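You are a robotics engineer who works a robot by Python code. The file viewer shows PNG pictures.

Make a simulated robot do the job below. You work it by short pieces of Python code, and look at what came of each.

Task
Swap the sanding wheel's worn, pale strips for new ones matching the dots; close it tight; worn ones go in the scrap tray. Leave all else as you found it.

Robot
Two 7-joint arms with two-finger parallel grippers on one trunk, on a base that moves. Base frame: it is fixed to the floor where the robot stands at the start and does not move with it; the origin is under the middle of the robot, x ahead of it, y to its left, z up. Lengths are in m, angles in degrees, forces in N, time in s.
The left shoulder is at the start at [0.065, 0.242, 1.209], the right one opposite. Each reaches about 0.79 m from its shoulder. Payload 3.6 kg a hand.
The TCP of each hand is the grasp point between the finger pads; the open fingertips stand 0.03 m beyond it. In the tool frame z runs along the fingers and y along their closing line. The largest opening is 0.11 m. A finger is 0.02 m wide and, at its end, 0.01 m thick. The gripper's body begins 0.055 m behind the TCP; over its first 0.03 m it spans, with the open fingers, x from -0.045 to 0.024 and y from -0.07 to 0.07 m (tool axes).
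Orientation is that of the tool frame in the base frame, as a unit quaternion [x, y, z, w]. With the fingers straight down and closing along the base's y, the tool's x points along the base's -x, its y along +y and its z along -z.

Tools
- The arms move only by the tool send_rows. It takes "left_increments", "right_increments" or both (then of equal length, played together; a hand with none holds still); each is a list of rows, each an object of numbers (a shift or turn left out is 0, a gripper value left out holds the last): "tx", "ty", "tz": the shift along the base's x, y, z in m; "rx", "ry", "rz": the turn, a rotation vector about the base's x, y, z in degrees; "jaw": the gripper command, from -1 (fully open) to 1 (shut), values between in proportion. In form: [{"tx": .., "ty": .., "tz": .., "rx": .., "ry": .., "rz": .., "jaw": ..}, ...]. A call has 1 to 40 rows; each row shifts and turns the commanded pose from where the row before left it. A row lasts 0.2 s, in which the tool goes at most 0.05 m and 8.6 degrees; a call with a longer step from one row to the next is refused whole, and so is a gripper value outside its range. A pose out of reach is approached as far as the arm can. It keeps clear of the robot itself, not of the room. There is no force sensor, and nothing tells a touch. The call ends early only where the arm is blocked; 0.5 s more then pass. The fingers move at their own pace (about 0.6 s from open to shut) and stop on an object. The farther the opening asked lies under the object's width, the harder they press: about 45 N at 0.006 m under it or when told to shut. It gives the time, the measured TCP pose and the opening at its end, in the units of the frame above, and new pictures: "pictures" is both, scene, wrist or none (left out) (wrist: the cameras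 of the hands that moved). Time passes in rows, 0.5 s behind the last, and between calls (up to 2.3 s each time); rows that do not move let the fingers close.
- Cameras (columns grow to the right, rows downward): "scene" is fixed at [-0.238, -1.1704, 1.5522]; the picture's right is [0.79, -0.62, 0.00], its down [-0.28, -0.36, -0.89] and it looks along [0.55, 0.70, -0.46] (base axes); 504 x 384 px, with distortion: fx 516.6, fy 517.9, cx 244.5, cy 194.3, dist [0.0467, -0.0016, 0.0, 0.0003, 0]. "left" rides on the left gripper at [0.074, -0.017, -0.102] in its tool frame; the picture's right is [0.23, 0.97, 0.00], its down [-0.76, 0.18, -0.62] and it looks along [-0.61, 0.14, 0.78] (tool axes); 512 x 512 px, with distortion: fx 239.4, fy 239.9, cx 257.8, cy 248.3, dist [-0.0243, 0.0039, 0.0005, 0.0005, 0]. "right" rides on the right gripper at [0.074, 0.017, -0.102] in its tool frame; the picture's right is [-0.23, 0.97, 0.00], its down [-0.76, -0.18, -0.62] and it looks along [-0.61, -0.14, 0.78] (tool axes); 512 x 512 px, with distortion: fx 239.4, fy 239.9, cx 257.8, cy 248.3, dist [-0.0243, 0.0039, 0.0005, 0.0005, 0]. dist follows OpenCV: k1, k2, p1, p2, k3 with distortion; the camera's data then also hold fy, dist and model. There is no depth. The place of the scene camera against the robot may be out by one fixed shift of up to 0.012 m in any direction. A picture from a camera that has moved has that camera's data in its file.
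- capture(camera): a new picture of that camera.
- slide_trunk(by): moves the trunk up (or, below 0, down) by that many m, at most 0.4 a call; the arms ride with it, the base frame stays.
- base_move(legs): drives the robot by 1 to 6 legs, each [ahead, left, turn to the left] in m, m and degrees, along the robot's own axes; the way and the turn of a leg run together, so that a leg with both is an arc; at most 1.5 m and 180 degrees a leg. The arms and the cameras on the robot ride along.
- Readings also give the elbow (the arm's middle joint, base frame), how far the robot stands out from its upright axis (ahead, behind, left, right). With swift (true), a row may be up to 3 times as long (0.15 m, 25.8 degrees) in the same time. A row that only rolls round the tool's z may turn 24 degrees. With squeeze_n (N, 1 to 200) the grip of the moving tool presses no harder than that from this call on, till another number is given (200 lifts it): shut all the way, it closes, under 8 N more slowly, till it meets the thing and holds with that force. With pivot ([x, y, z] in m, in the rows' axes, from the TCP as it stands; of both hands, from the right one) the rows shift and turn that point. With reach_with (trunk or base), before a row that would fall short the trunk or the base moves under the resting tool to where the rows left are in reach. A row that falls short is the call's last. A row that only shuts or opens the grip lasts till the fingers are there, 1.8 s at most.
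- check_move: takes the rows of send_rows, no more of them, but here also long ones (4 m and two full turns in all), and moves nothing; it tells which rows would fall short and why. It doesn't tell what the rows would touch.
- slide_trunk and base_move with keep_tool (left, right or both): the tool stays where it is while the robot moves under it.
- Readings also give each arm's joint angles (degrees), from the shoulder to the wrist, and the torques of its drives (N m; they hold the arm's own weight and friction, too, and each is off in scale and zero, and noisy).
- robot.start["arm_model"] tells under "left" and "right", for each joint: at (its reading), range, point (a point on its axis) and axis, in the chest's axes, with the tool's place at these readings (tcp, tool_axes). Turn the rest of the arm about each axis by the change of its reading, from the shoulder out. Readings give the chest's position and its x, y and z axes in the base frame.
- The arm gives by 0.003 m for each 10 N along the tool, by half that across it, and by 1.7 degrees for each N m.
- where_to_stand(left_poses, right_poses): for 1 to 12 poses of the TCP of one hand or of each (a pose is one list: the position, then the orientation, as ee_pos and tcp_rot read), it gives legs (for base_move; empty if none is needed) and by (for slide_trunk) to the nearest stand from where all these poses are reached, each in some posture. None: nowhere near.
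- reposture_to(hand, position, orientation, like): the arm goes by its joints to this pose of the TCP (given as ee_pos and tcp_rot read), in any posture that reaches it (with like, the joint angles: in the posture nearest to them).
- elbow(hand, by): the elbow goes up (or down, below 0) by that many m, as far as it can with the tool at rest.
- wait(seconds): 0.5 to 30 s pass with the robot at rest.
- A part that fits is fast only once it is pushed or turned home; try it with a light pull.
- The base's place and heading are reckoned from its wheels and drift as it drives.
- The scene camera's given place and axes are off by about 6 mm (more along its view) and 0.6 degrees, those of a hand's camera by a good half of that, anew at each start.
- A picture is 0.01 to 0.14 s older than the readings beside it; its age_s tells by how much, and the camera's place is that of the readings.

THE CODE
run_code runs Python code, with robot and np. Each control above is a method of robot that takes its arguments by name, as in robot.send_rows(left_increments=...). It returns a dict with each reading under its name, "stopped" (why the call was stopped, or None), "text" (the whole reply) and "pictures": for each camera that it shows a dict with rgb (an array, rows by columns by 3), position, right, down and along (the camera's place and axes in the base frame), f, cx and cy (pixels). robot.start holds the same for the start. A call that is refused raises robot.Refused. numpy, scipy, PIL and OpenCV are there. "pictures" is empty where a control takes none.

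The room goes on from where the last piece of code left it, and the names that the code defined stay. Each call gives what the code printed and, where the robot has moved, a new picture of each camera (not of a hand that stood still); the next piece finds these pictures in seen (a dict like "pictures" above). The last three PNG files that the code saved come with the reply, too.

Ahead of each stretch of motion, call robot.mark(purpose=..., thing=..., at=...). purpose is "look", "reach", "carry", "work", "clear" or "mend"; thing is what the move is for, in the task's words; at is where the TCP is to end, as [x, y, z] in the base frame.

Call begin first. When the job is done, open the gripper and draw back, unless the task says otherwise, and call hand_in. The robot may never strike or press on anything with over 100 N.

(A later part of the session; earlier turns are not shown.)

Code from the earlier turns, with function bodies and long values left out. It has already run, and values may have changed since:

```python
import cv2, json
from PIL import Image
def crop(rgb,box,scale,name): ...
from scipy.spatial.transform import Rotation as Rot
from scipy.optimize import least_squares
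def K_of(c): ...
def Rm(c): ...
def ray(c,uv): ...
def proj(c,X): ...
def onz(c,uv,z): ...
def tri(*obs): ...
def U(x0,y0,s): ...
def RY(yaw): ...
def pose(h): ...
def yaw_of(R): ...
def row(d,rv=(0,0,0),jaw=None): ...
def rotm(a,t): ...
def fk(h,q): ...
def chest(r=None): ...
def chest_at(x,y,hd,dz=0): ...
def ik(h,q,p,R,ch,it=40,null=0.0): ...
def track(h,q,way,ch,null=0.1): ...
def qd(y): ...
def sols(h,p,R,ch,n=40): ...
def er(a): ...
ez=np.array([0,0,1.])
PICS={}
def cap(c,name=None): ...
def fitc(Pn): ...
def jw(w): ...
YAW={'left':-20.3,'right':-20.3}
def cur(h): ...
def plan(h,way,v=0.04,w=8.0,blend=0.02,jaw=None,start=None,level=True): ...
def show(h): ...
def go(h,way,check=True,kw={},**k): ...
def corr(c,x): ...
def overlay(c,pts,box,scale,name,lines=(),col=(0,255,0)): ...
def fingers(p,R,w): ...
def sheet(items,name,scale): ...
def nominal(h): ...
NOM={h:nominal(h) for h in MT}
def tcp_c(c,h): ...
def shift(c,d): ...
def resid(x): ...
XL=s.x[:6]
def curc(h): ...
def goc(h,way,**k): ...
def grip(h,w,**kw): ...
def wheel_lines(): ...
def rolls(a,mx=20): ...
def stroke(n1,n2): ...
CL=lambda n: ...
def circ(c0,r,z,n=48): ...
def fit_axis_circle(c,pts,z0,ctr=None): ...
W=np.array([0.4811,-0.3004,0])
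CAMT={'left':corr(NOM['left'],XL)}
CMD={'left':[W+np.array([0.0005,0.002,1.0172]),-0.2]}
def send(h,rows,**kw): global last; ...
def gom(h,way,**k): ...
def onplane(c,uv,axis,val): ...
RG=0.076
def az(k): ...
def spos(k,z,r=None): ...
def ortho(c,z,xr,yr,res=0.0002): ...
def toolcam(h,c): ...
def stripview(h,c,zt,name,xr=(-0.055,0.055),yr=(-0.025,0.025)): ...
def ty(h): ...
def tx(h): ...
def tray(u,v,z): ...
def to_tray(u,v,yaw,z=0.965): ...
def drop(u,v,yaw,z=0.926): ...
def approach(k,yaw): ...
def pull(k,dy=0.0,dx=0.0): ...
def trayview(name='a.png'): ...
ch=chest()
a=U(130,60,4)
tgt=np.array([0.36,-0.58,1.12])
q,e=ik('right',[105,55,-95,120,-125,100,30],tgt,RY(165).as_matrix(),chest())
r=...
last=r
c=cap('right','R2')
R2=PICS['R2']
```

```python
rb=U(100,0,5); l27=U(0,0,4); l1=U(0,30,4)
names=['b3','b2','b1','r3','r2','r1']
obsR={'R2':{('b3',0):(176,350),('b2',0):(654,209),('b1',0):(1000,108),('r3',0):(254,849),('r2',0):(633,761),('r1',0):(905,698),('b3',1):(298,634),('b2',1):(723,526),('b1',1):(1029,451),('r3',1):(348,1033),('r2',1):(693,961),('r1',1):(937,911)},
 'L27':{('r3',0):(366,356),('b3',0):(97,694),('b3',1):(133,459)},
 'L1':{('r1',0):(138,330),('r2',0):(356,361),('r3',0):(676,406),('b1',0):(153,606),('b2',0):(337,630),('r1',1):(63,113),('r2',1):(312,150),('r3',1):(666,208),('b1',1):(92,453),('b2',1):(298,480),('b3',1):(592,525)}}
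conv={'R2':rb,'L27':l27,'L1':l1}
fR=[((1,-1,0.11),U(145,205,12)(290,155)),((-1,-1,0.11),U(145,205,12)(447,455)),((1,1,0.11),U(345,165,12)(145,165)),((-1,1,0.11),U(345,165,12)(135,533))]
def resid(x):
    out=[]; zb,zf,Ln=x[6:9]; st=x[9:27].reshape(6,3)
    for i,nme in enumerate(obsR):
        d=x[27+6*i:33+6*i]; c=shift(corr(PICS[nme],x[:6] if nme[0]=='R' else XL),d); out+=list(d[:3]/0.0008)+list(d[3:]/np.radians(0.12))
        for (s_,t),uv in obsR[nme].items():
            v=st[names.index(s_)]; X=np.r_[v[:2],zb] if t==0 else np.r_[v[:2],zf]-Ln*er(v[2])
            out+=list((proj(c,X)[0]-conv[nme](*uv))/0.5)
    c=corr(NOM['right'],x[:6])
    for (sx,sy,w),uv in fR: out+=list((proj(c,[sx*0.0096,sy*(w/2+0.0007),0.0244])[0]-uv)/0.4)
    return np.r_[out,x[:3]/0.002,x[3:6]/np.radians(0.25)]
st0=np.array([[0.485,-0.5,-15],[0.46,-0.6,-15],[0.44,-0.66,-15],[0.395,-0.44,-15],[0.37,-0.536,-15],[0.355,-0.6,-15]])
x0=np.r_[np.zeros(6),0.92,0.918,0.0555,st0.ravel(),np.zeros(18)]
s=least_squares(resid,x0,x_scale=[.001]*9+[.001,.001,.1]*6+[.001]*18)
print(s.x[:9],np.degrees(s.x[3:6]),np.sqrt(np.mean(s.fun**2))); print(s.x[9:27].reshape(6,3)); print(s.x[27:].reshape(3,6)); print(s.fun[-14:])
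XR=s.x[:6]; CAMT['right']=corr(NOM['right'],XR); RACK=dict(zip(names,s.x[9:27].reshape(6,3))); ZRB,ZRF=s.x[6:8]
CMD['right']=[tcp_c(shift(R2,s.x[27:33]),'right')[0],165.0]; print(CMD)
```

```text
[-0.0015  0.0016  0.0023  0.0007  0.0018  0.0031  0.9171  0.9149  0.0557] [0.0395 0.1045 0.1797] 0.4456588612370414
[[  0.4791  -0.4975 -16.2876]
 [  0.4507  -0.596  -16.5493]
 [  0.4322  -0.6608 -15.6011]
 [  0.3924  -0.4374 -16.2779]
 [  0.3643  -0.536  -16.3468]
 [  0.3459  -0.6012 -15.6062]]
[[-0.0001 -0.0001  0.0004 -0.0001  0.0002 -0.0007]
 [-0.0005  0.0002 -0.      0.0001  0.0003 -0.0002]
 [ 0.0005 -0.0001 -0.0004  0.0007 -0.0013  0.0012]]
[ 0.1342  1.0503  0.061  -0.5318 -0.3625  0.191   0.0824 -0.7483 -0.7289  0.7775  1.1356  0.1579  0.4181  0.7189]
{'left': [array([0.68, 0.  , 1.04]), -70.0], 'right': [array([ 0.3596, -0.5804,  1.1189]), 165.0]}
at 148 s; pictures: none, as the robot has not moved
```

```python
XB=RG-0.0373
def rpos(n,z): v=RACK[n]; return np.r_[v[:2],z]-XB*er(-16)
robot.mark(purpose="reach",thing="new blue strip",at=list(rpos('b3',0.9205)))
gom('right',[(rpos('b3',0.99),164,0.02),(rpos('b3',0.954),164,0.02,0.025)])
PICS['R3']=PICS['lastright']
stripview('right',PICS['R3'],0.039,'a.png');
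```

```text
right t 150.2 cmd [ 0.4419 -0.4869  0.954 ] 164.0 | read-cmd mm [ 0.8 -1.7  1. ] cam-cmd [ 0.4 -1.8  1.7] rot [0.  0.1 0. ] [-0.  0.  0.] w 0.02 
    q [93.0, 39.9, -96.6, 110.1, -126.6, 99.1, 36.1] tq [14.91, 0.42, 6.44, 0.89, 0.1, 0.01, -0.06]
at 150 s; pictures: scene, right, a.png
```

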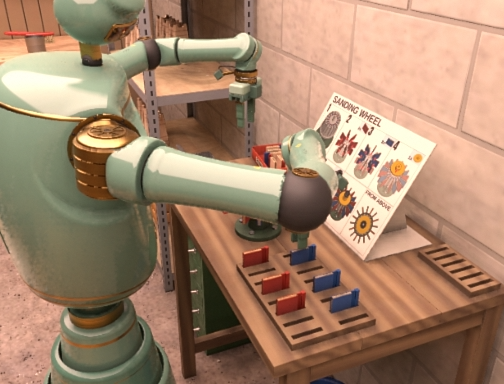

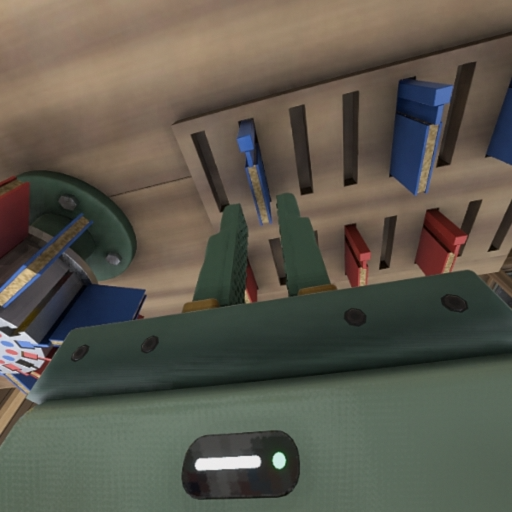

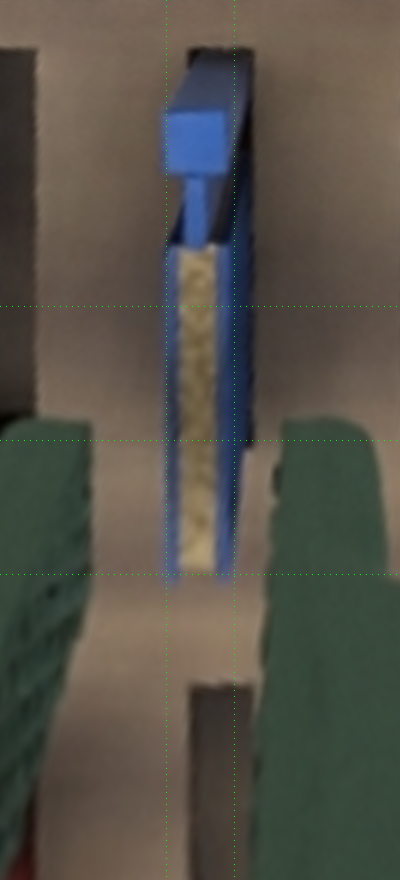

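```python
def take(n,dx=0.,dy=0.,dz=0.,dyaw=0.):
    p=rpos(n,0.9205+dz)+dx*tx('right')+dy*ty('right')
    gom('right',[(p,CMD['right'][1]+dyaw,None,0.014)])
    PICS['g0'+n]=PICS['lastright']
    robot.mark(purpose="carry",thing="new strip",at=list(p*[1,1,0]+0.95*ez))
    send('right',[row((0,0,0),jaw=1),row((0,0,0.004)),row((0,0,0.008))])
    PICS['g1'+n]=PICS['lastright']
    assert 0.005<last['right_width']<0.009
take('b3',dx=-0.0005,dy=-0.0003,dz=-0.001)
robot.mark(purpose="carry",thing="new blue strip",at=list(spos(8,1.043)))
b=CMD['right'][0]*[1,1,0]
gom('right',[(b+0.97*ez,164,None,0.03),(b+np.array([-0.01,0.03,1.065]),168),(spos(8,1.068),az(8)),(spos(8,1.043),az(8),None,0.015)])
PICS['R4']=PICS['lastright']
crop(PICS['R4']['rgb'],(110,0,370,240),4.5,'a.png')
```

```text
right t 151.5 cmd [ 0.4415 -0.4865  0.9195] 164.0 | read-cmd mm [ 0.7 -1.1  1.8] cam-cmd [-1.3 -0.4  1.3] rot [0.  0.1 0. ] [0.  0.1 0. ] w 0.02 
    q [89.0, 39.3, -97.8, 108.8, -129.2, 95.6, 37.7] tq [14.7, 0.43, 6.27, 1.26, -0.03, 0.0, 0.01]
right t 152.8 cmd [ 0.4415 -0.4865  0.9315] 164.0 | read-cmd mm [-0.8  1.9  0.1] cam-cmd [-1.4  0.4  0.4] rot [0.  0.1 0. ] [-0.1 -0.   0.2] w 0.0068 
    q [90.3, 39.4, -97.4, 109.4, -128.5, 96.8, 37.3] tq [14.86, -0.65, 6.25, 1.39, 0.08, -0.01, 0.02]
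right t 155.3 cmd [ 0.4056 -0.3091  1.043 ] 186.6 | read-cmd mm [-0.6  2.5  3.5] cam-cmd [-1.1  0.9  2.9] rot [-0.1  0.2  0.2] [-0.2  0.2  0.3] w 0.0068 
    q [102.8, 14.5, -89.9, 115.7, -119.1, 108.3, 39.4] tq [13.44, 0.6, 6.42, -0.23, 0.05, -0.05, 0.0]
at 155 s; pictures: scene, right, a.png
```

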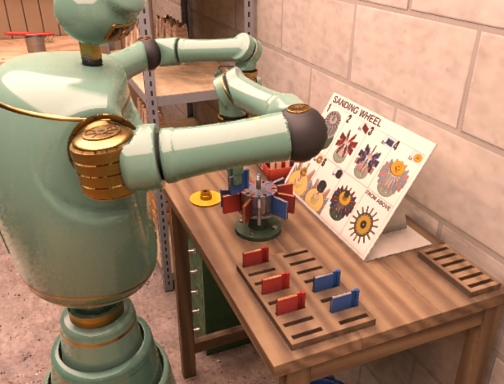

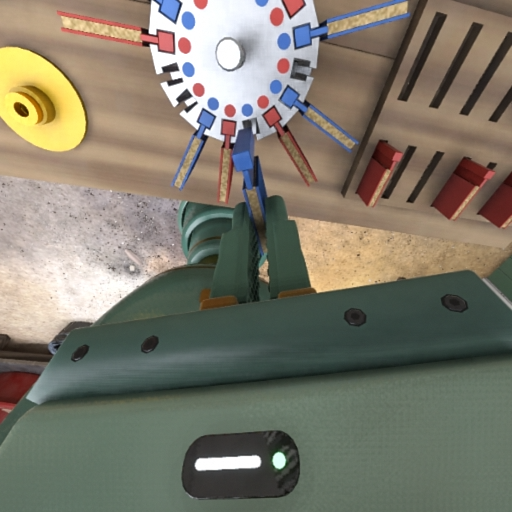

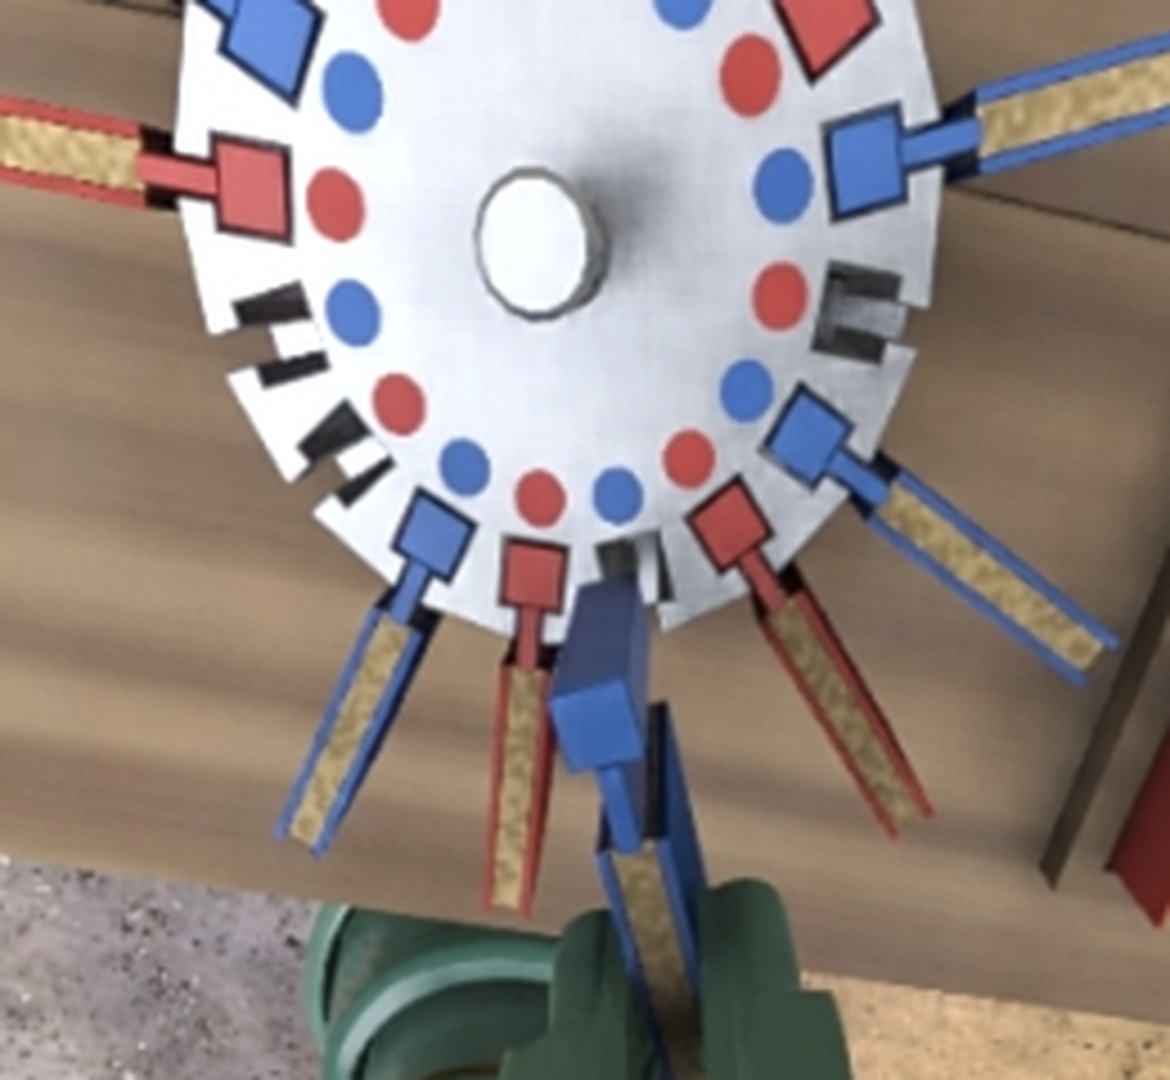

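```python
from scipy import ndimage as ndi
RD=0.0275; ZH=0.980
def find_dots(c,tol=0.004):
    """c: corrected world camera; returns {k:uv} of dot centres"""
    out={}; rgb=c['rgb'].astype(float)
    im,xs,ys=ortho(c,ZH,(W[0]-0.04,W[0]+0.04),(W[1]-0.04,W[1]+0.04),0.0001); im=im.astype(float)
    sm=im.sum(2)+1; sR=(im[...,0]-im[...,2])/sm
    for col,sg in ((1,1),(0,-1)):
        m=sg*sR>0.11; lab,n=ndi.label(m)
        for i in range(1,n+1):
            yy,xx=np.nonzero(lab==i)
            if not 2200<len(yy)<4800: continue
            ev=np.linalg.eigvalsh(np.cov(np.c_[yy,xx].T))
            if ev[1]/ev[0]>1.3 or len(yy)/(4*np.pi*np.sqrt(ev[0]*ev[1]))<0.975: continue
            X=np.array([xs[0]-yy.mean()*0.0001,ys[0]+xx.mean()*0.0001,ZH])
            ds=[np.linalg.norm((W+RD*er(az(k))-X)[:2]) for k in range(16)]; k=int(np.argmin(ds))
            uv=proj(c,X)[0]
            if ds[k]<tol+0.001 and k%2==col and 4<uv[1]: out[k]=uv
    return out
def hubfit(h,c,zprior=None,verbose=True):
    """hub pose in the tool frame"""
    cw=corr(c,XL if h=='left' else XR); D=find_dots(cw); pc,Rc=tcp_c(c,h); ct_=CAMT[h]
    def pts(x,ks,r): return np.array([Rc.inv().apply(Rot.from_rotvec(x[3:6]).apply(r*er(az(k)))+W+ZH*ez+x[:3]-pc) for k in ks])
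    def f(x): return np.r_[((proj(ct_,pts(x,D,RD))-np.array(list(D.values())))/0.12).ravel(),x[:3]/0.002,x[3:5]/np.radians(0.2),x[5]/np.radians(1)]
    s=least_squares(f,np.zeros(6),x_scale=0.001)
    if verbose: print('dots',sorted(D),'rms px %.2f'%(0.12*np.sqrt(np.mean(s.fun[:-6]**2))),'hub shift mm',(s.x[:3]*1e3).round(2),'deg',np.degrees(s.x[3:]).round(2))
    return (lambda k,r,dz=0.:pts(s.x+np.r_[0,0,dz,0,0,0],[k],r)[0]),s.x,D
for n,h in [('L22','left'),('pre11','left'),('pre14','left'),('R4','right')]:
    F,x,D=hubfit(h,PICS[n])
print('slot',F(8,0.0373),F(8,0.0928))
zt=F(8,0.0373)[2]
im,xs,ys=ortho(toolcam('right',PICS['R4']),zt,(0.02,0.06),(-0.025,0.025),0.00005); Image.fromarray(im).save('a.png')
crop(PICS['R4']['rgb'],(222,112,272,182),16,'b.png')
```

```text
dots [0, 1, 2, 3, 4, 5, 6, 7, 8, 9, 10, 11, 12] rms px 0.03 hub shift mm [ 1.13 -1.31 -0.96] deg [ 0.04 -0.13  0.02]
dots [0, 7, 8, 9, 10, 11, 12, 13, 14, 15] rms px 0.03 hub shift mm [ 0.74  0.57 -1.5 ] deg [0.02 0.01 0.08]
dots [0, 1, 2, 3, 4, 10, 11, 12, 13, 14, 15] rms px 0.04 hub shift mm [-0.91  0.41 -0.11] deg [0.02 0.01 0.13]
dots [2, 3, 4, 5, 6, 7, 8, 9, 10, 11, 12, 13] rms px 0.03 hub shift mm [-0.4  -1.37 -1.49] deg [ 0.07 -0.01  0.05]
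slot [0.0394 0.0024 0.0673] [-0.0161  0.0021  0.0675]
at 155 s; pictures: a.png, b.png
```

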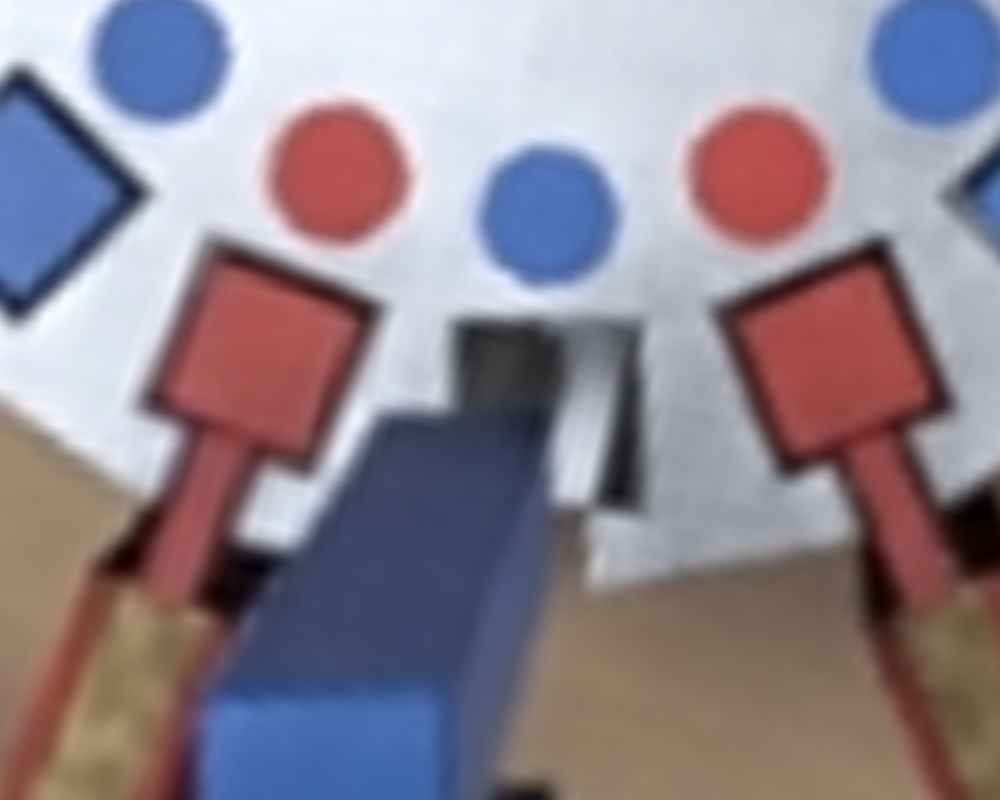

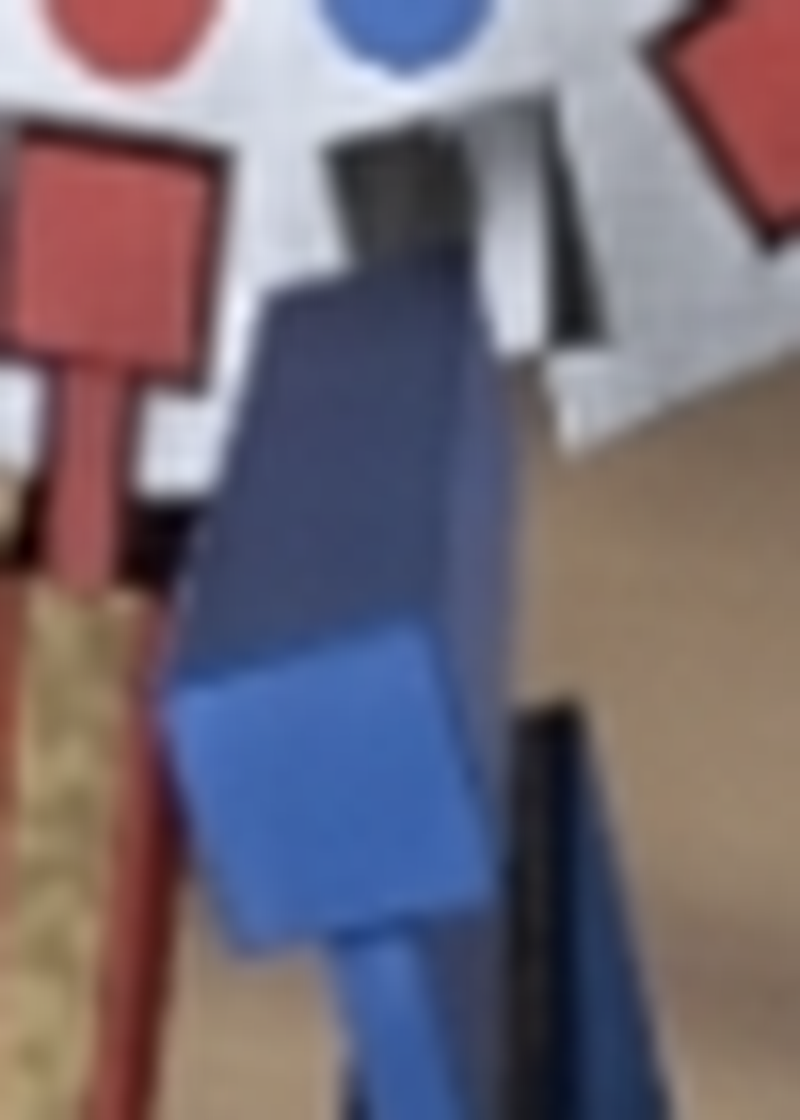

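```python
ctr_=CAMT['right']; a=U(222,112,16)
top=[(163,690),(424,617),(497,898),(243,957)]; bot=[(268,293),(470,238)]
for z in (0.002,0.004,0.006): 
    Pn=np.array([onz(ctr_,a(*p),z) for p in top]); print('top',z,Pn.mean(0),np.linalg.norm(Pn-np.roll(Pn,1,0),axis=1))
for z in (0.051,0.053,0.055):
    Pn=np.array([onz(ctr_,a(*p),z) for p in bot]); print('bot',z,Pn.mean(0)-[0.004,0,0],np.linalg.norm(Pn[0]-Pn[1]))
sheet([(PICS['g0b3'],(222,112,282,222)),(PICS['g1b3'],(222,112,282,222)),(PICS['R4'],(222,112,282,222))],'a.png',8)
```

```text
top 0.002 [0.0396 0.0006 0.002 ] [0.0074 0.0072 0.0076 0.0072]
top 0.004 [0.0389 0.0003 0.004 ] [0.0076 0.0073 0.0078 0.0073]
top 0.006 [ 0.0383 -0.      0.006 ] [0.0077 0.0075 0.0079 0.0075]
bot 0.051 [ 0.0385 -0.      0.051 ] 0.007660787906046758
bot 0.053 [ 0.0381 -0.0002  0.053 ] 0.007761458995457597
bot 0.055 [ 0.0377 -0.0004  0.055 ] 0.00786213008486843
at 155 s; pictures: a.png
```

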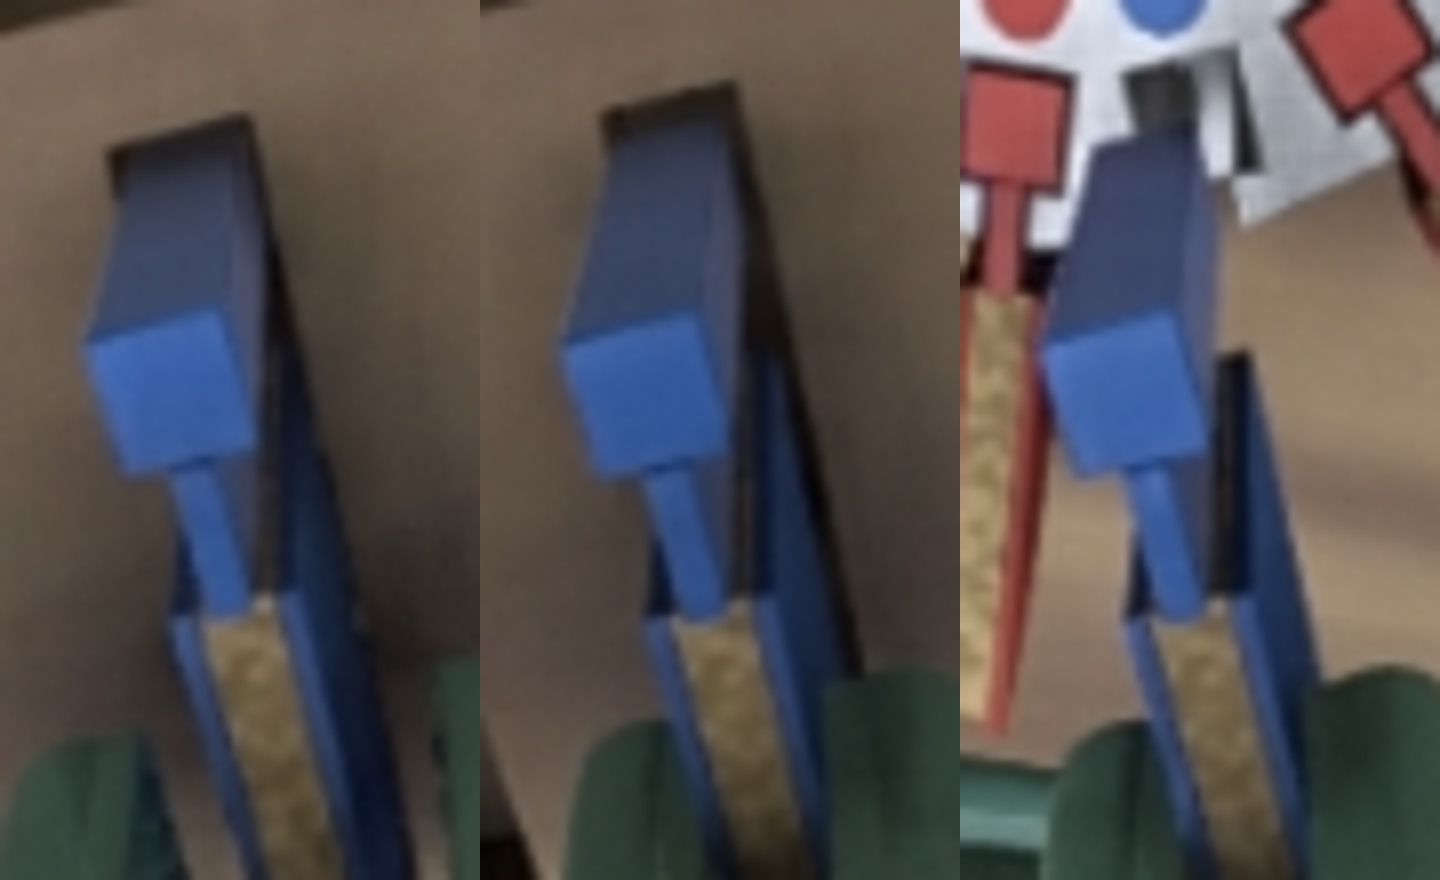

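```python
def tmove(h,d,n=2,dyaw=0.):
    v=RY(CMD[h][1]).apply(d); w=np.ones(n)/n
    return send(h,[row(v*x,(0,0,dyaw*x)) for x in w])
def slotview(k,bead,name='a.png'):
    c=PICS['lastright']; F,x,D=hubfit('right',c); sl=F(k,0.0373); ou=F(k,0.0928)
    yawerr=np.degrees(np.arctan2(sl[1]-ou[1],sl[0]-ou[0]))
    print('slot',sl,'slot-bead mm',((sl-bead)*1e3).round(2),'dir err',round(yawerr,2))
    im,xs,ys=ortho(toolcam('right',c),sl[2],(0.02,0.055),(-0.02,0.02),0.00005)
    px=lambda X:(int(round((X[1]-ys[0])/0.00005)),int(round((xs[0]-X[0])/0.00005)))
    cv2.rectangle(im,px(sl+[0.0048,-0.0048,0]),px(sl+[-0.0048,0.0048,0]),(0,255,0),1)
    Image.fromarray(im).save(name); return sl
tmove('right',[0.0012,0.0026,0.0115],3)
BEAD=np.array([0.0381,-0.0002,0.053])
sl=slotview(8,BEAD)
```

```text
right t 156.2 cmd [ 0.4071 -0.3116  1.0315] 186.6 | read-cmd mm [-1.1  0.6  2. ] cam-cmd [-0.7 -0.1  0.2] rot [-0.1  0.2  0.2] [-0.2  0.2  0.2] w 0.0068 
    q [101.4, 15.0, -91.2, 115.8, -120.4, 107.1, 39.5] tq [13.97, 0.5, 6.58, 0.08, 0.02, -0.03, 0.02]
dots [2, 3, 4, 5, 6, 7, 8, 9, 10, 11, 12, 13] rms px 0.04 hub shift mm [ 0.15 -1.07 -1.72] deg [ 0.09  0.   -0.04]
slot [ 0.0384 -0.0016  0.0533] slot-bead mm [ 0.28 -1.39  0.31] dir err 0.22
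at 156 s; pictures: scene, right, a.png
```

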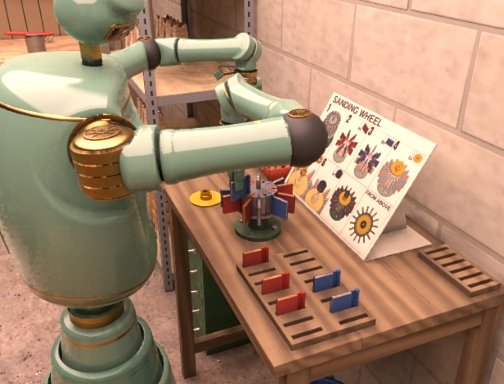

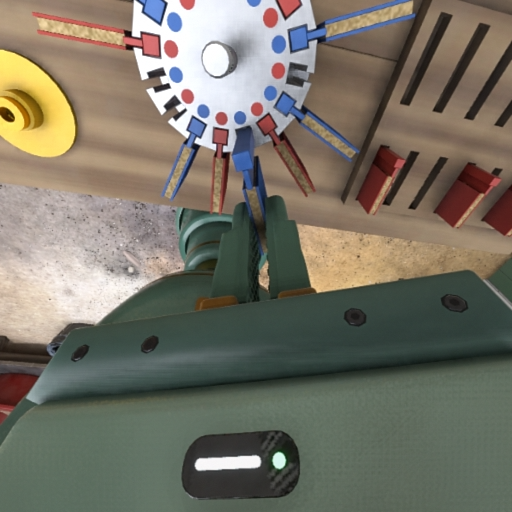

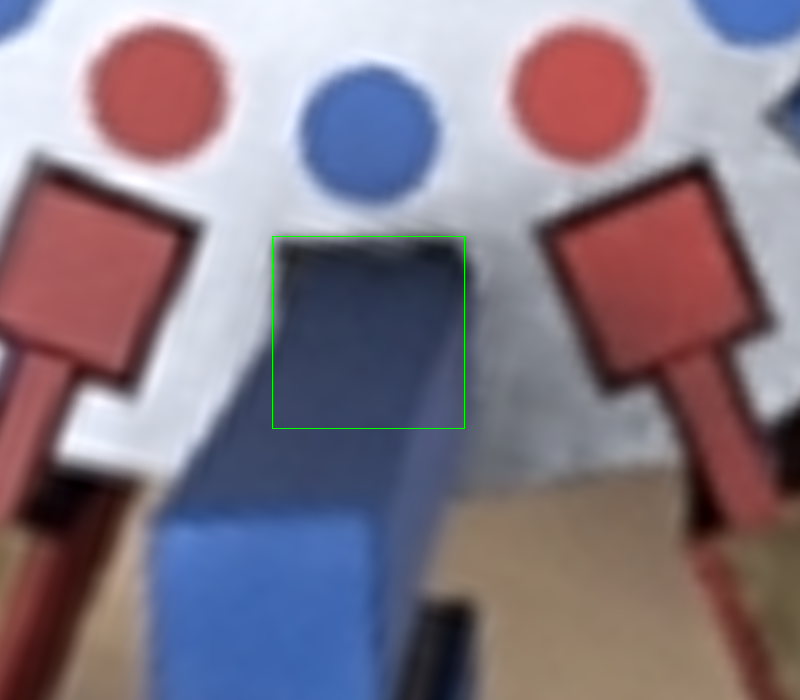

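```python
PICS['R5']=PICS['lastright']
PICS['lastright']=cap('right'); sl=slotview(8,BEAD)
print(robot.capture(camera='right')['text'])
```

```text
dots [2, 3, 4, 5, 6, 7, 8, 9, 10, 11, 12, 13] rms px 0.05 hub shift mm [ 0.15 -1.07 -1.73] deg [ 0.1   0.   -0.04]
slot [ 0.0384 -0.0016  0.0533] slot-bead mm [ 0.28 -1.39  0.31] dir err 0.23
taken
at 156 s; pictures: a.png
```

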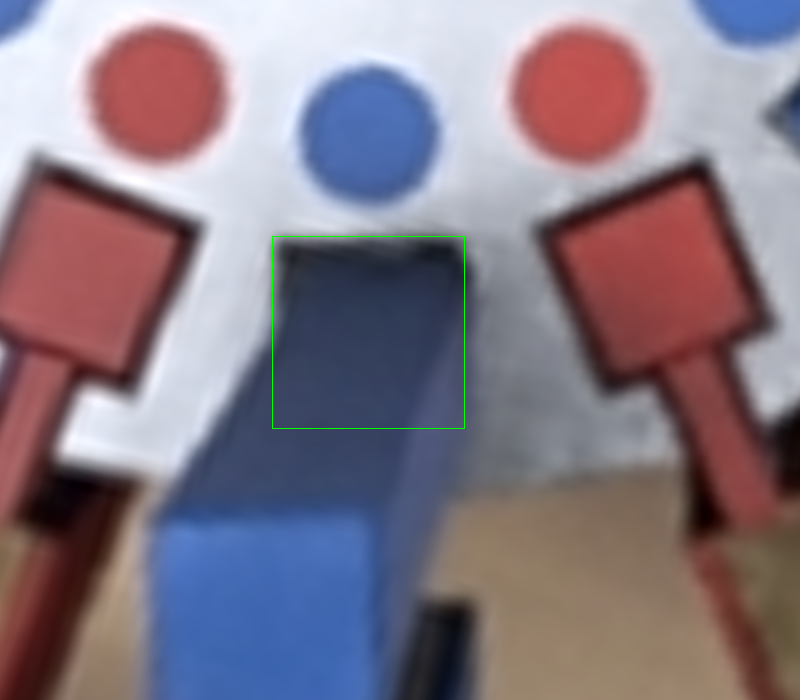

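```python
tmove('right',[0.0001,-0.0013,0.0],1)
sl=slotview(8,BEAD)
```

```text
right t 156.7 cmd [ 0.407  -0.3103  1.0315] 186.6 | read-cmd mm [0.5 0.2 0.3] cam-cmd [-1.8  0.   0.3] rot [-0.1  0.1  0.1] [-0.2  0.2  0.2] w 0.0068 
    q [101.4, 14.8, -91.3, 115.6, -120.5, 107.0, 39.6] tq [13.57, -0.42, 6.21, -0.32, 0.0, -0.05, 0.02]
dots [2, 3, 4, 5, 6, 7, 8, 9, 10, 11, 12, 13] rms px 0.04 hub shift mm [-1.59 -0.91 -1.46] deg [0.1  0.02 0.01]
slot [ 0.0378 -0.0003  0.0531] slot-bead mm [-0.34 -0.14  0.06] dir err 0.2
at 157 s; pictures: scene, a.png
```

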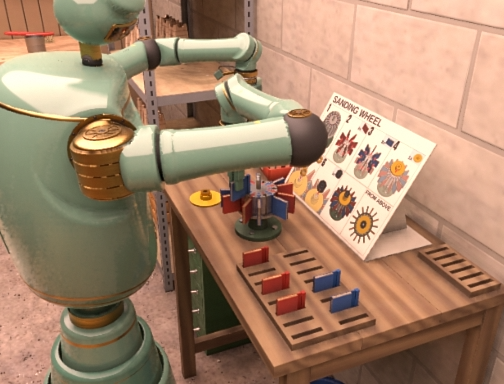

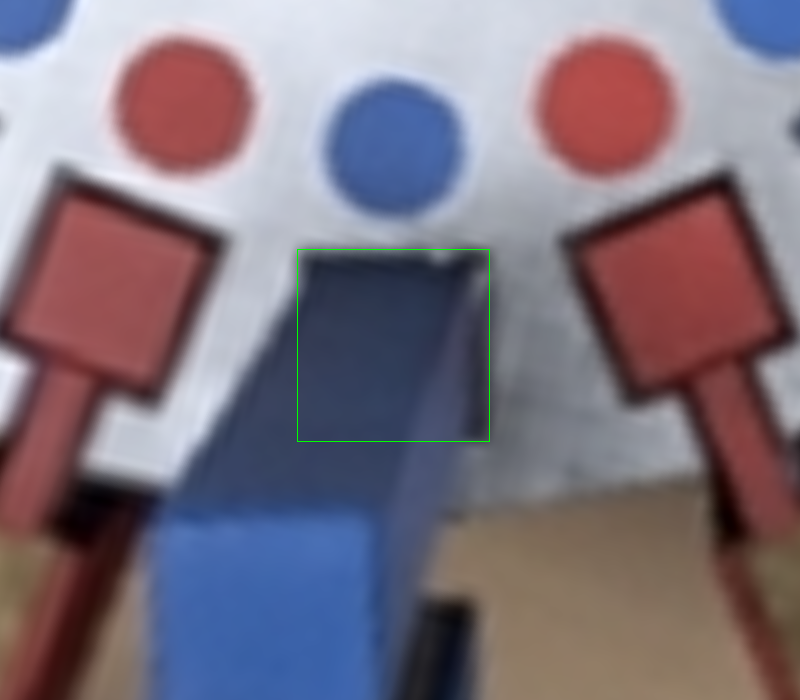

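```python
robot.mark(purpose="work",thing="new blue strip",at=list(spos(8,0.984)))
tmove('right',[-0.0003,0,0.006],3)
sl=slotview(8,BEAD)
```

```text
right t 157.8 cmd [ 0.4067 -0.3103  1.0255] 186.6 | read-cmd mm [-0.5  0.8  1.6] cam-cmd [-0.9  1.1  1.4] rot [-0.   0.2  0.3] [-0.   0.2  0.2] w 0.0068 
    q [100.8, 14.7, -91.7, 115.6, -120.9, 106.6, 39.8] tq [13.51, 0.53, 6.29, -0.58, -0.31, -0.31, -0.04]
dots [2, 3, 4, 5, 6, 7, 8, 9, 10, 11, 12, 13] rms px 0.05 hub shift mm [-0.56  0.   -1.18] deg [ 0.13 -0.    0.01]
slot [0.0381 0.     0.048 ] slot-bead mm [-0.02  0.25 -4.98] dir err 0.23
at 158 s; pictures: scene, right, a.png
```

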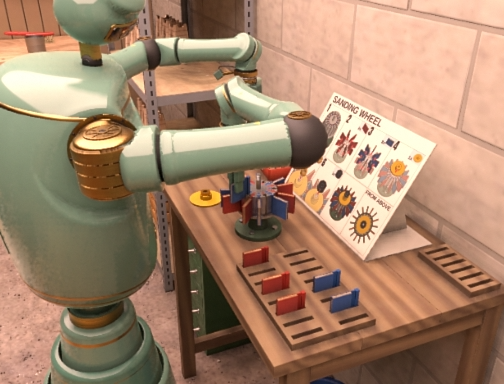

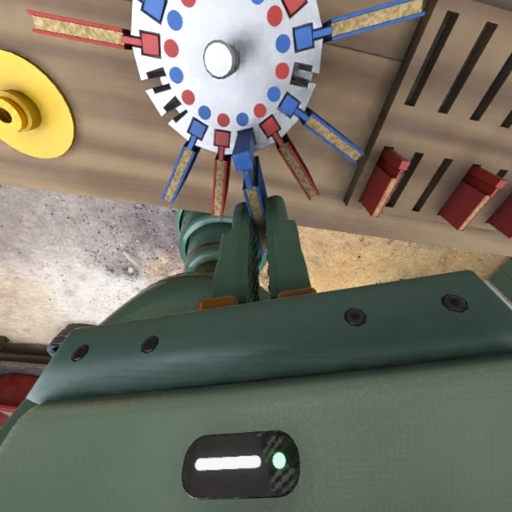

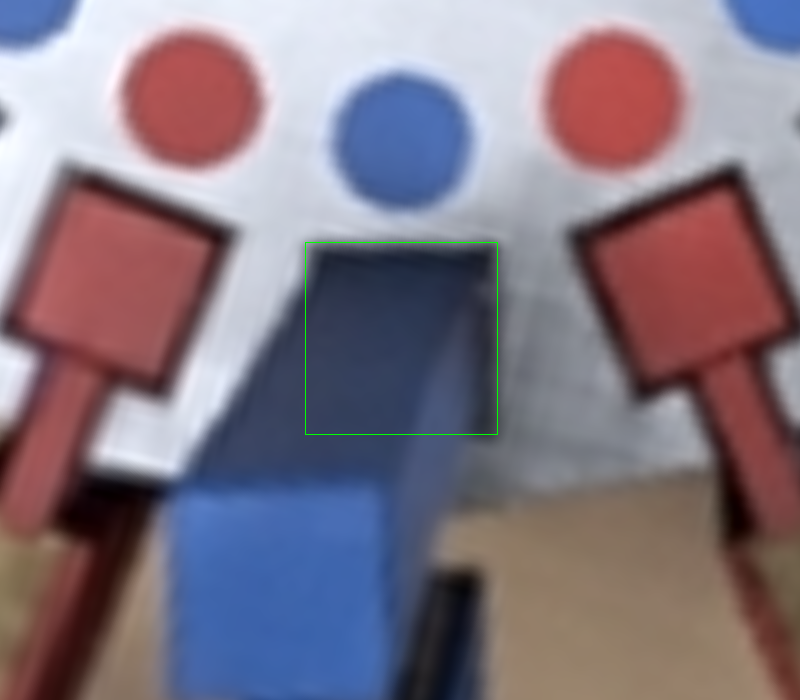

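```python
tmove('right',[0.0,0.0002,0.012],3)
sl=slotview(8,BEAD)
if sl[2]<0.039:
    tmove('right',[0.0,0.0,sl[2]-0.008],4)
    sl=slotview(8,BEAD)
crop(PICS['lastright']['rgb'],(130,30,370,270),4.5,'b.png')
```

```text
right t 158.7 cmd [ 0.4068 -0.3105  1.0135] 186.6 | read-cmd mm [-0.4 -0.5  2.6] cam-cmd [-0.2  0.4  2. ] rot [-0.1  0.1  0.3] [-0.2  0.1  0.4] w 0.0068 
    q [99.6, 14.9, -92.8, 115.9, -122.2, 105.5, 40.5] tq [13.61, 0.46, 6.6, -0.16, 0.08, -0.02, -0.07]
dots [2, 3, 4, 5, 6, 7, 8, 9, 10, 11, 12, 13] rms px 0.04 hub shift mm [ 0.2  -0.18 -0.26] deg [0.04 0.01 0.1 ]
slot [ 0.0381 -0.0006  0.0357] slot-bead mm [  0.03  -0.44 -17.31] dir err 0.26
right t 159.9 cmd [ 0.4068 -0.3105  0.9858] 186.6 | read-cmd mm [-0.8  0.4  1.9] cam-cmd [-1.1 -0.2  2.2] rot [-0.1  0.2  0.3] [-0.1  0.2  0.2] w 0.0068 
    q [96.8, 14.7, -95.3, 115.5, -124.9, 103.1, 41.7] tq [14.1, 0.45, 6.46, -0.05, -0.24, -0.23, -0.04]
dots [3, 4, 5, 6, 7, 8, 9, 10, 11, 12] rms px 0.04 hub shift mm [-0.51 -1.29 -0.32] deg [ 0.09 -0.02 -0.02]
slot [ 0.0382 -0.0002  0.0082] slot-bead mm [  0.08  -0.04 -44.78] dir err 0.2
at 160 s; pictures: scene, right, a.png, b.png
```

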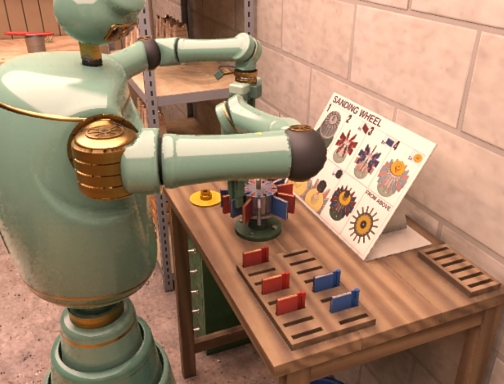

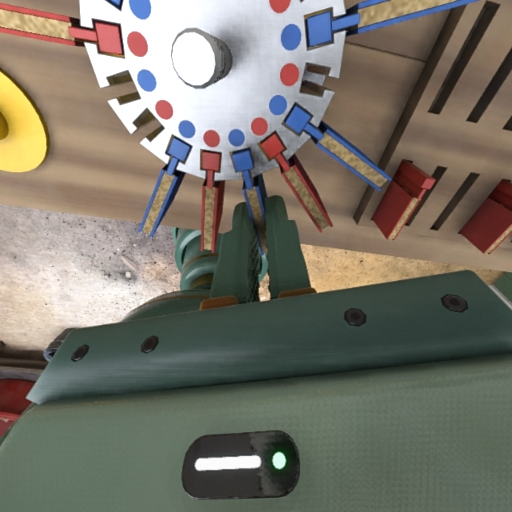

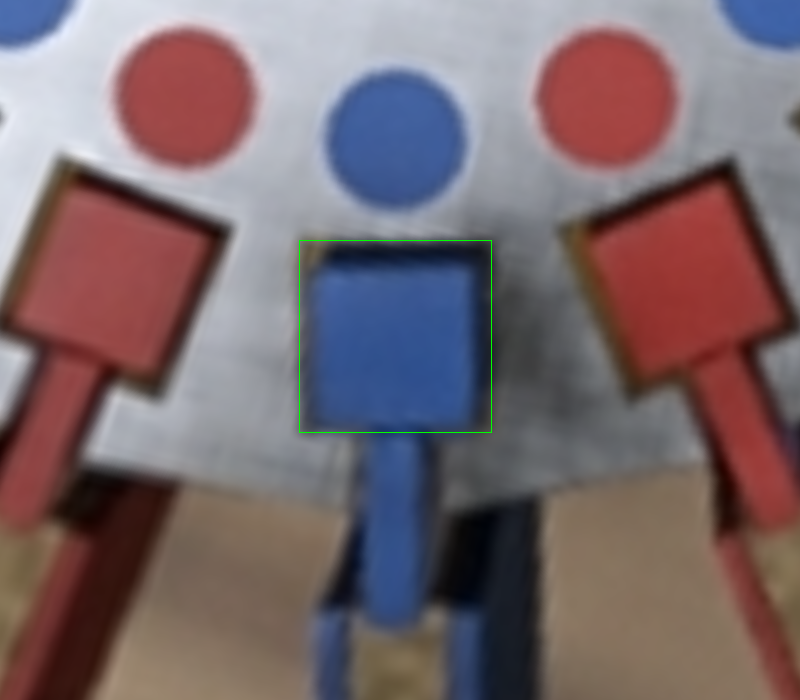

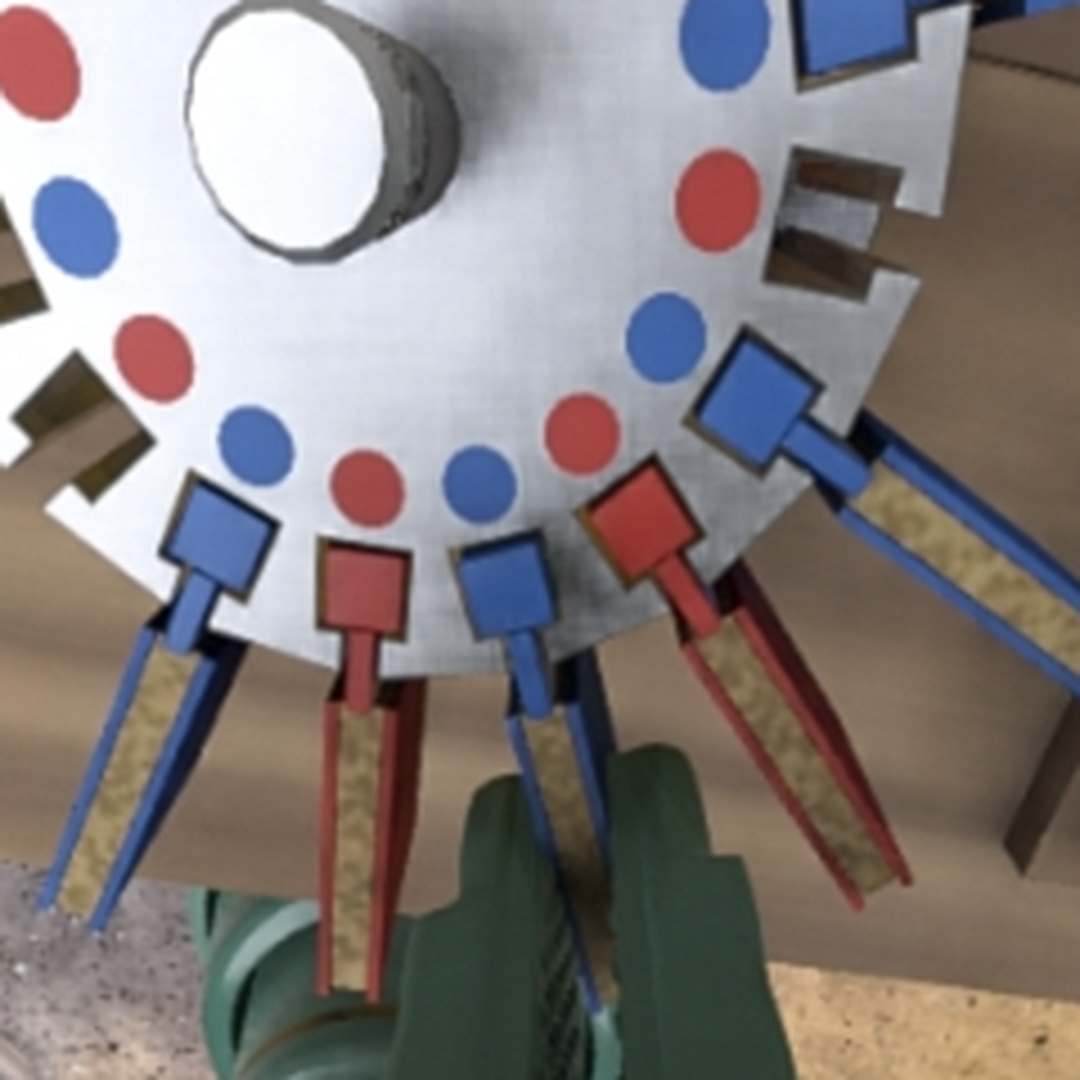

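```python
tmove('right',[0.0,0.0,0.0055],3)
sl=slotview(8,BEAD)
```

```text
right t 160.7 cmd [ 0.4068 -0.3105  0.9803] 186.6 | read-cmd mm [ 0.8 -0.1  2.2] cam-cmd [-1.7  1.1  2.5] rot [-0.1  0.1  0.3] [-0.1 -0.   0.2] w 0.0068 
    q [96.2, 14.6, -95.8, 115.5, -125.5, 102.6, 41.9] tq [12.72, 0.14, 5.65, 0.04, -0.4, -0.48, -0.02]
dots [3, 4, 5, 6, 7, 8, 9, 10, 11, 12] rms px 0.04 hub shift mm [-1.09 -0.07 -0.59] deg [ 0.14 -0.1   0.  ]
slot [ 0.0382 -0.0001  0.0035] slot-bead mm [  0.09   0.1  -49.48] dir err 0.21
at 161 s; pictures: scene, right, a.png
```

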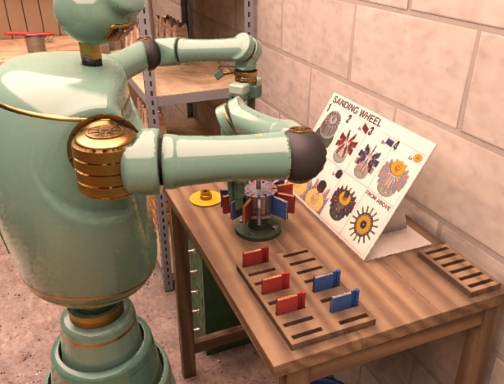

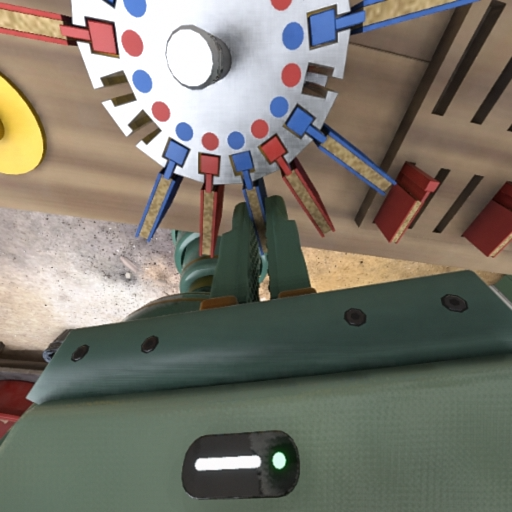

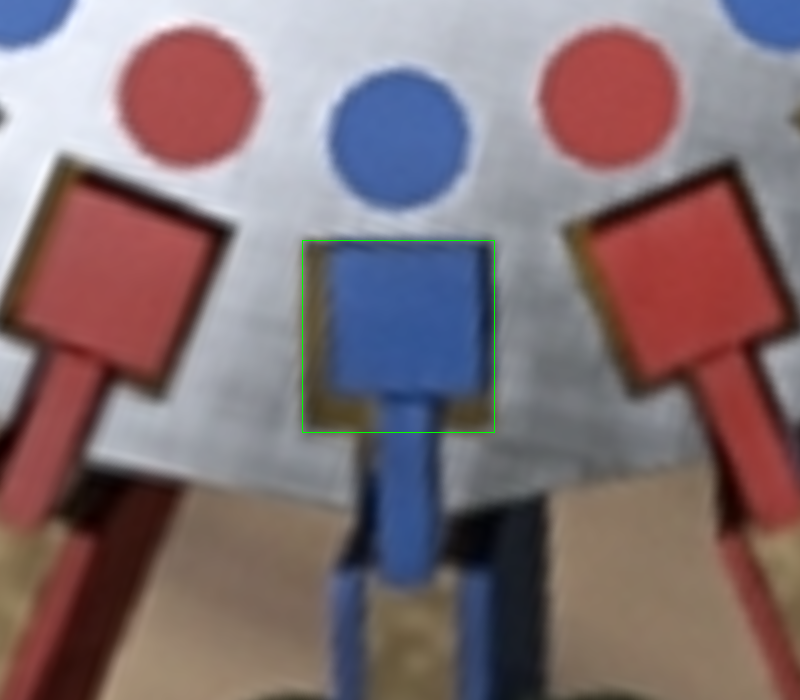

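```python
tmove('right',[0.0,0.0,0.002],1)
sl=slotview(8,BEAD)
```

```text
right t 161.0 cmd [ 0.4068 -0.3105  0.9783] 186.6 | read-cmd mm [ 0.8 -0.1  4.1] cam-cmd [-1.2  0.1  4.4] rot [-0.1 -0.   0.1] [-0.  -0.2  0.2] w 0.0068 
    q [96.2, 14.6, -95.8, 115.5, -125.6, 102.6, 42.0] tq [11.83, 0.2, 4.72, -0.24, -0.48, -0.55, -0.01]
dots [3, 4, 5, 6, 7, 8, 9, 10, 11, 12] rms px 0.04 hub shift mm [-0.55 -1.06 -0.63] deg [ 0.19 -0.09  0.02]
slot [ 0.0382 -0.0001  0.0035] slot-bead mm [  0.09   0.13 -49.51] dir err 0.19
at 161 s; pictures: scene, a.png
```

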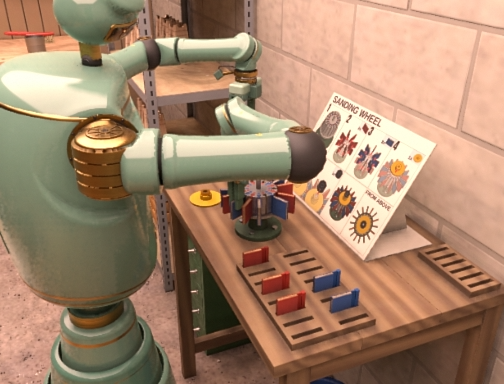

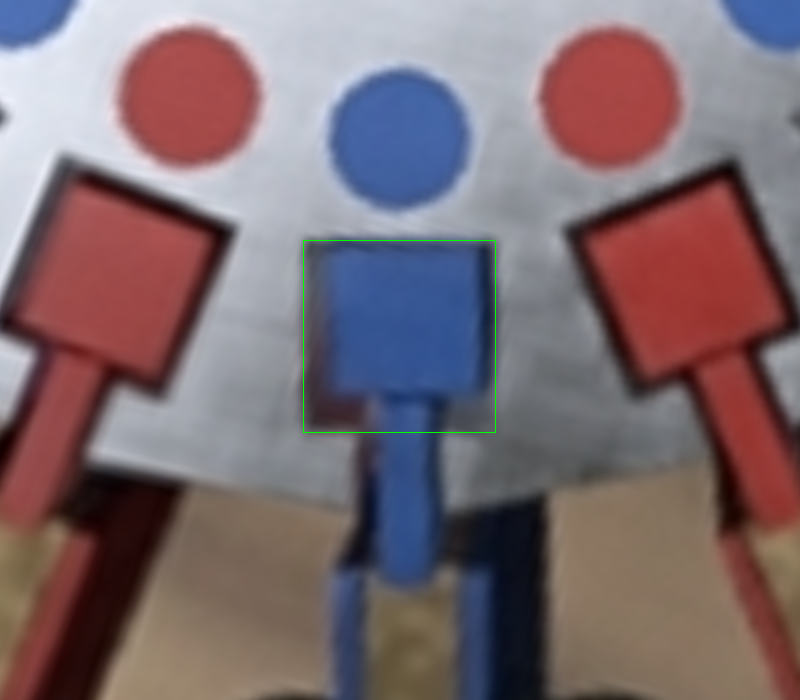

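```python
def release(k):
    robot.mark(purpose="clear",thing="new strip",at=list(spos(k,1.03)))
    send('right',[row((0,0,0.002)),row((0,0,0),jaw=jw(0.017))])
    PICS['rel%d'%k]=PICS['lastright']; slotview(k,BEAD,'b.png')
def fetch(n,zc=1.05):
    p0,y0=CMD['right']; b=p0*[1,1,0]; q=rpos(n,0)
    robot.mark(purpose="reach",thing="new %s strip"%('red' if n[0]=='r' else 'blue'),at=list(rpos(n,0.9205)))
    gom('right',[(b+1.015*ez,y0,None,0.025),(b+zc*ez,y0),(0.2*b+0.8*q+(zc-0.01)*ez,164+(y0-164)*0.05,0.02),(q+0.98*ez,164),(q+0.953*ez,164,None,0.025)])
    PICS['pre'+n]=PICS['lastright']; stripview('right',PICS['lastright'],0.039,'a.png')
release(8)
fetch('r3',1.04)
```

```text
right t 161.8 cmd [ 0.4068 -0.3105  0.9803] 186.6 | read-cmd mm [-0.1  0.8  1.3] cam-cmd [-0.7  0.4  0.6] rot [-0.2 -0.1  0.1] [-0.1 -0.2  0.2] w 0.017 
    q [96.1, 14.5, -96.0, 115.7, -125.9, 102.5, 42.4] tq [13.25, -0.28, 6.42, 0.33, 0.13, 0.01, -0.07]
dots [3, 4, 5, 6, 7, 8, 9, 10, 11, 12] rms px 0.04 hub shift mm [ 0.04 -1.65 -1.02] deg [ 0.18 -0.04 -0.  ]
slot [0.0382 0.0007 0.0021] slot-bead mm [  0.14   0.9  -50.91] dir err 0.17
right t 164.0 cmd [ 0.3552 -0.4268  0.953 ] 164.0 | read-cmd mm [-1.1 -0.8  3.1] cam-cmd [-0.7 -1.   3.3] rot [0.  0.1 0.1] [-0.   0.1  0.2] w 0.0197 
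    q [91.7, 40.3, -97.6, 131.3, -132.1, 101.8, 55.7] tq [11.92, -0.53, 5.45, 1.51, -0.02, -0.05, 0.01]
at 164 s; pictures: scene, right, b.png, a.png
```

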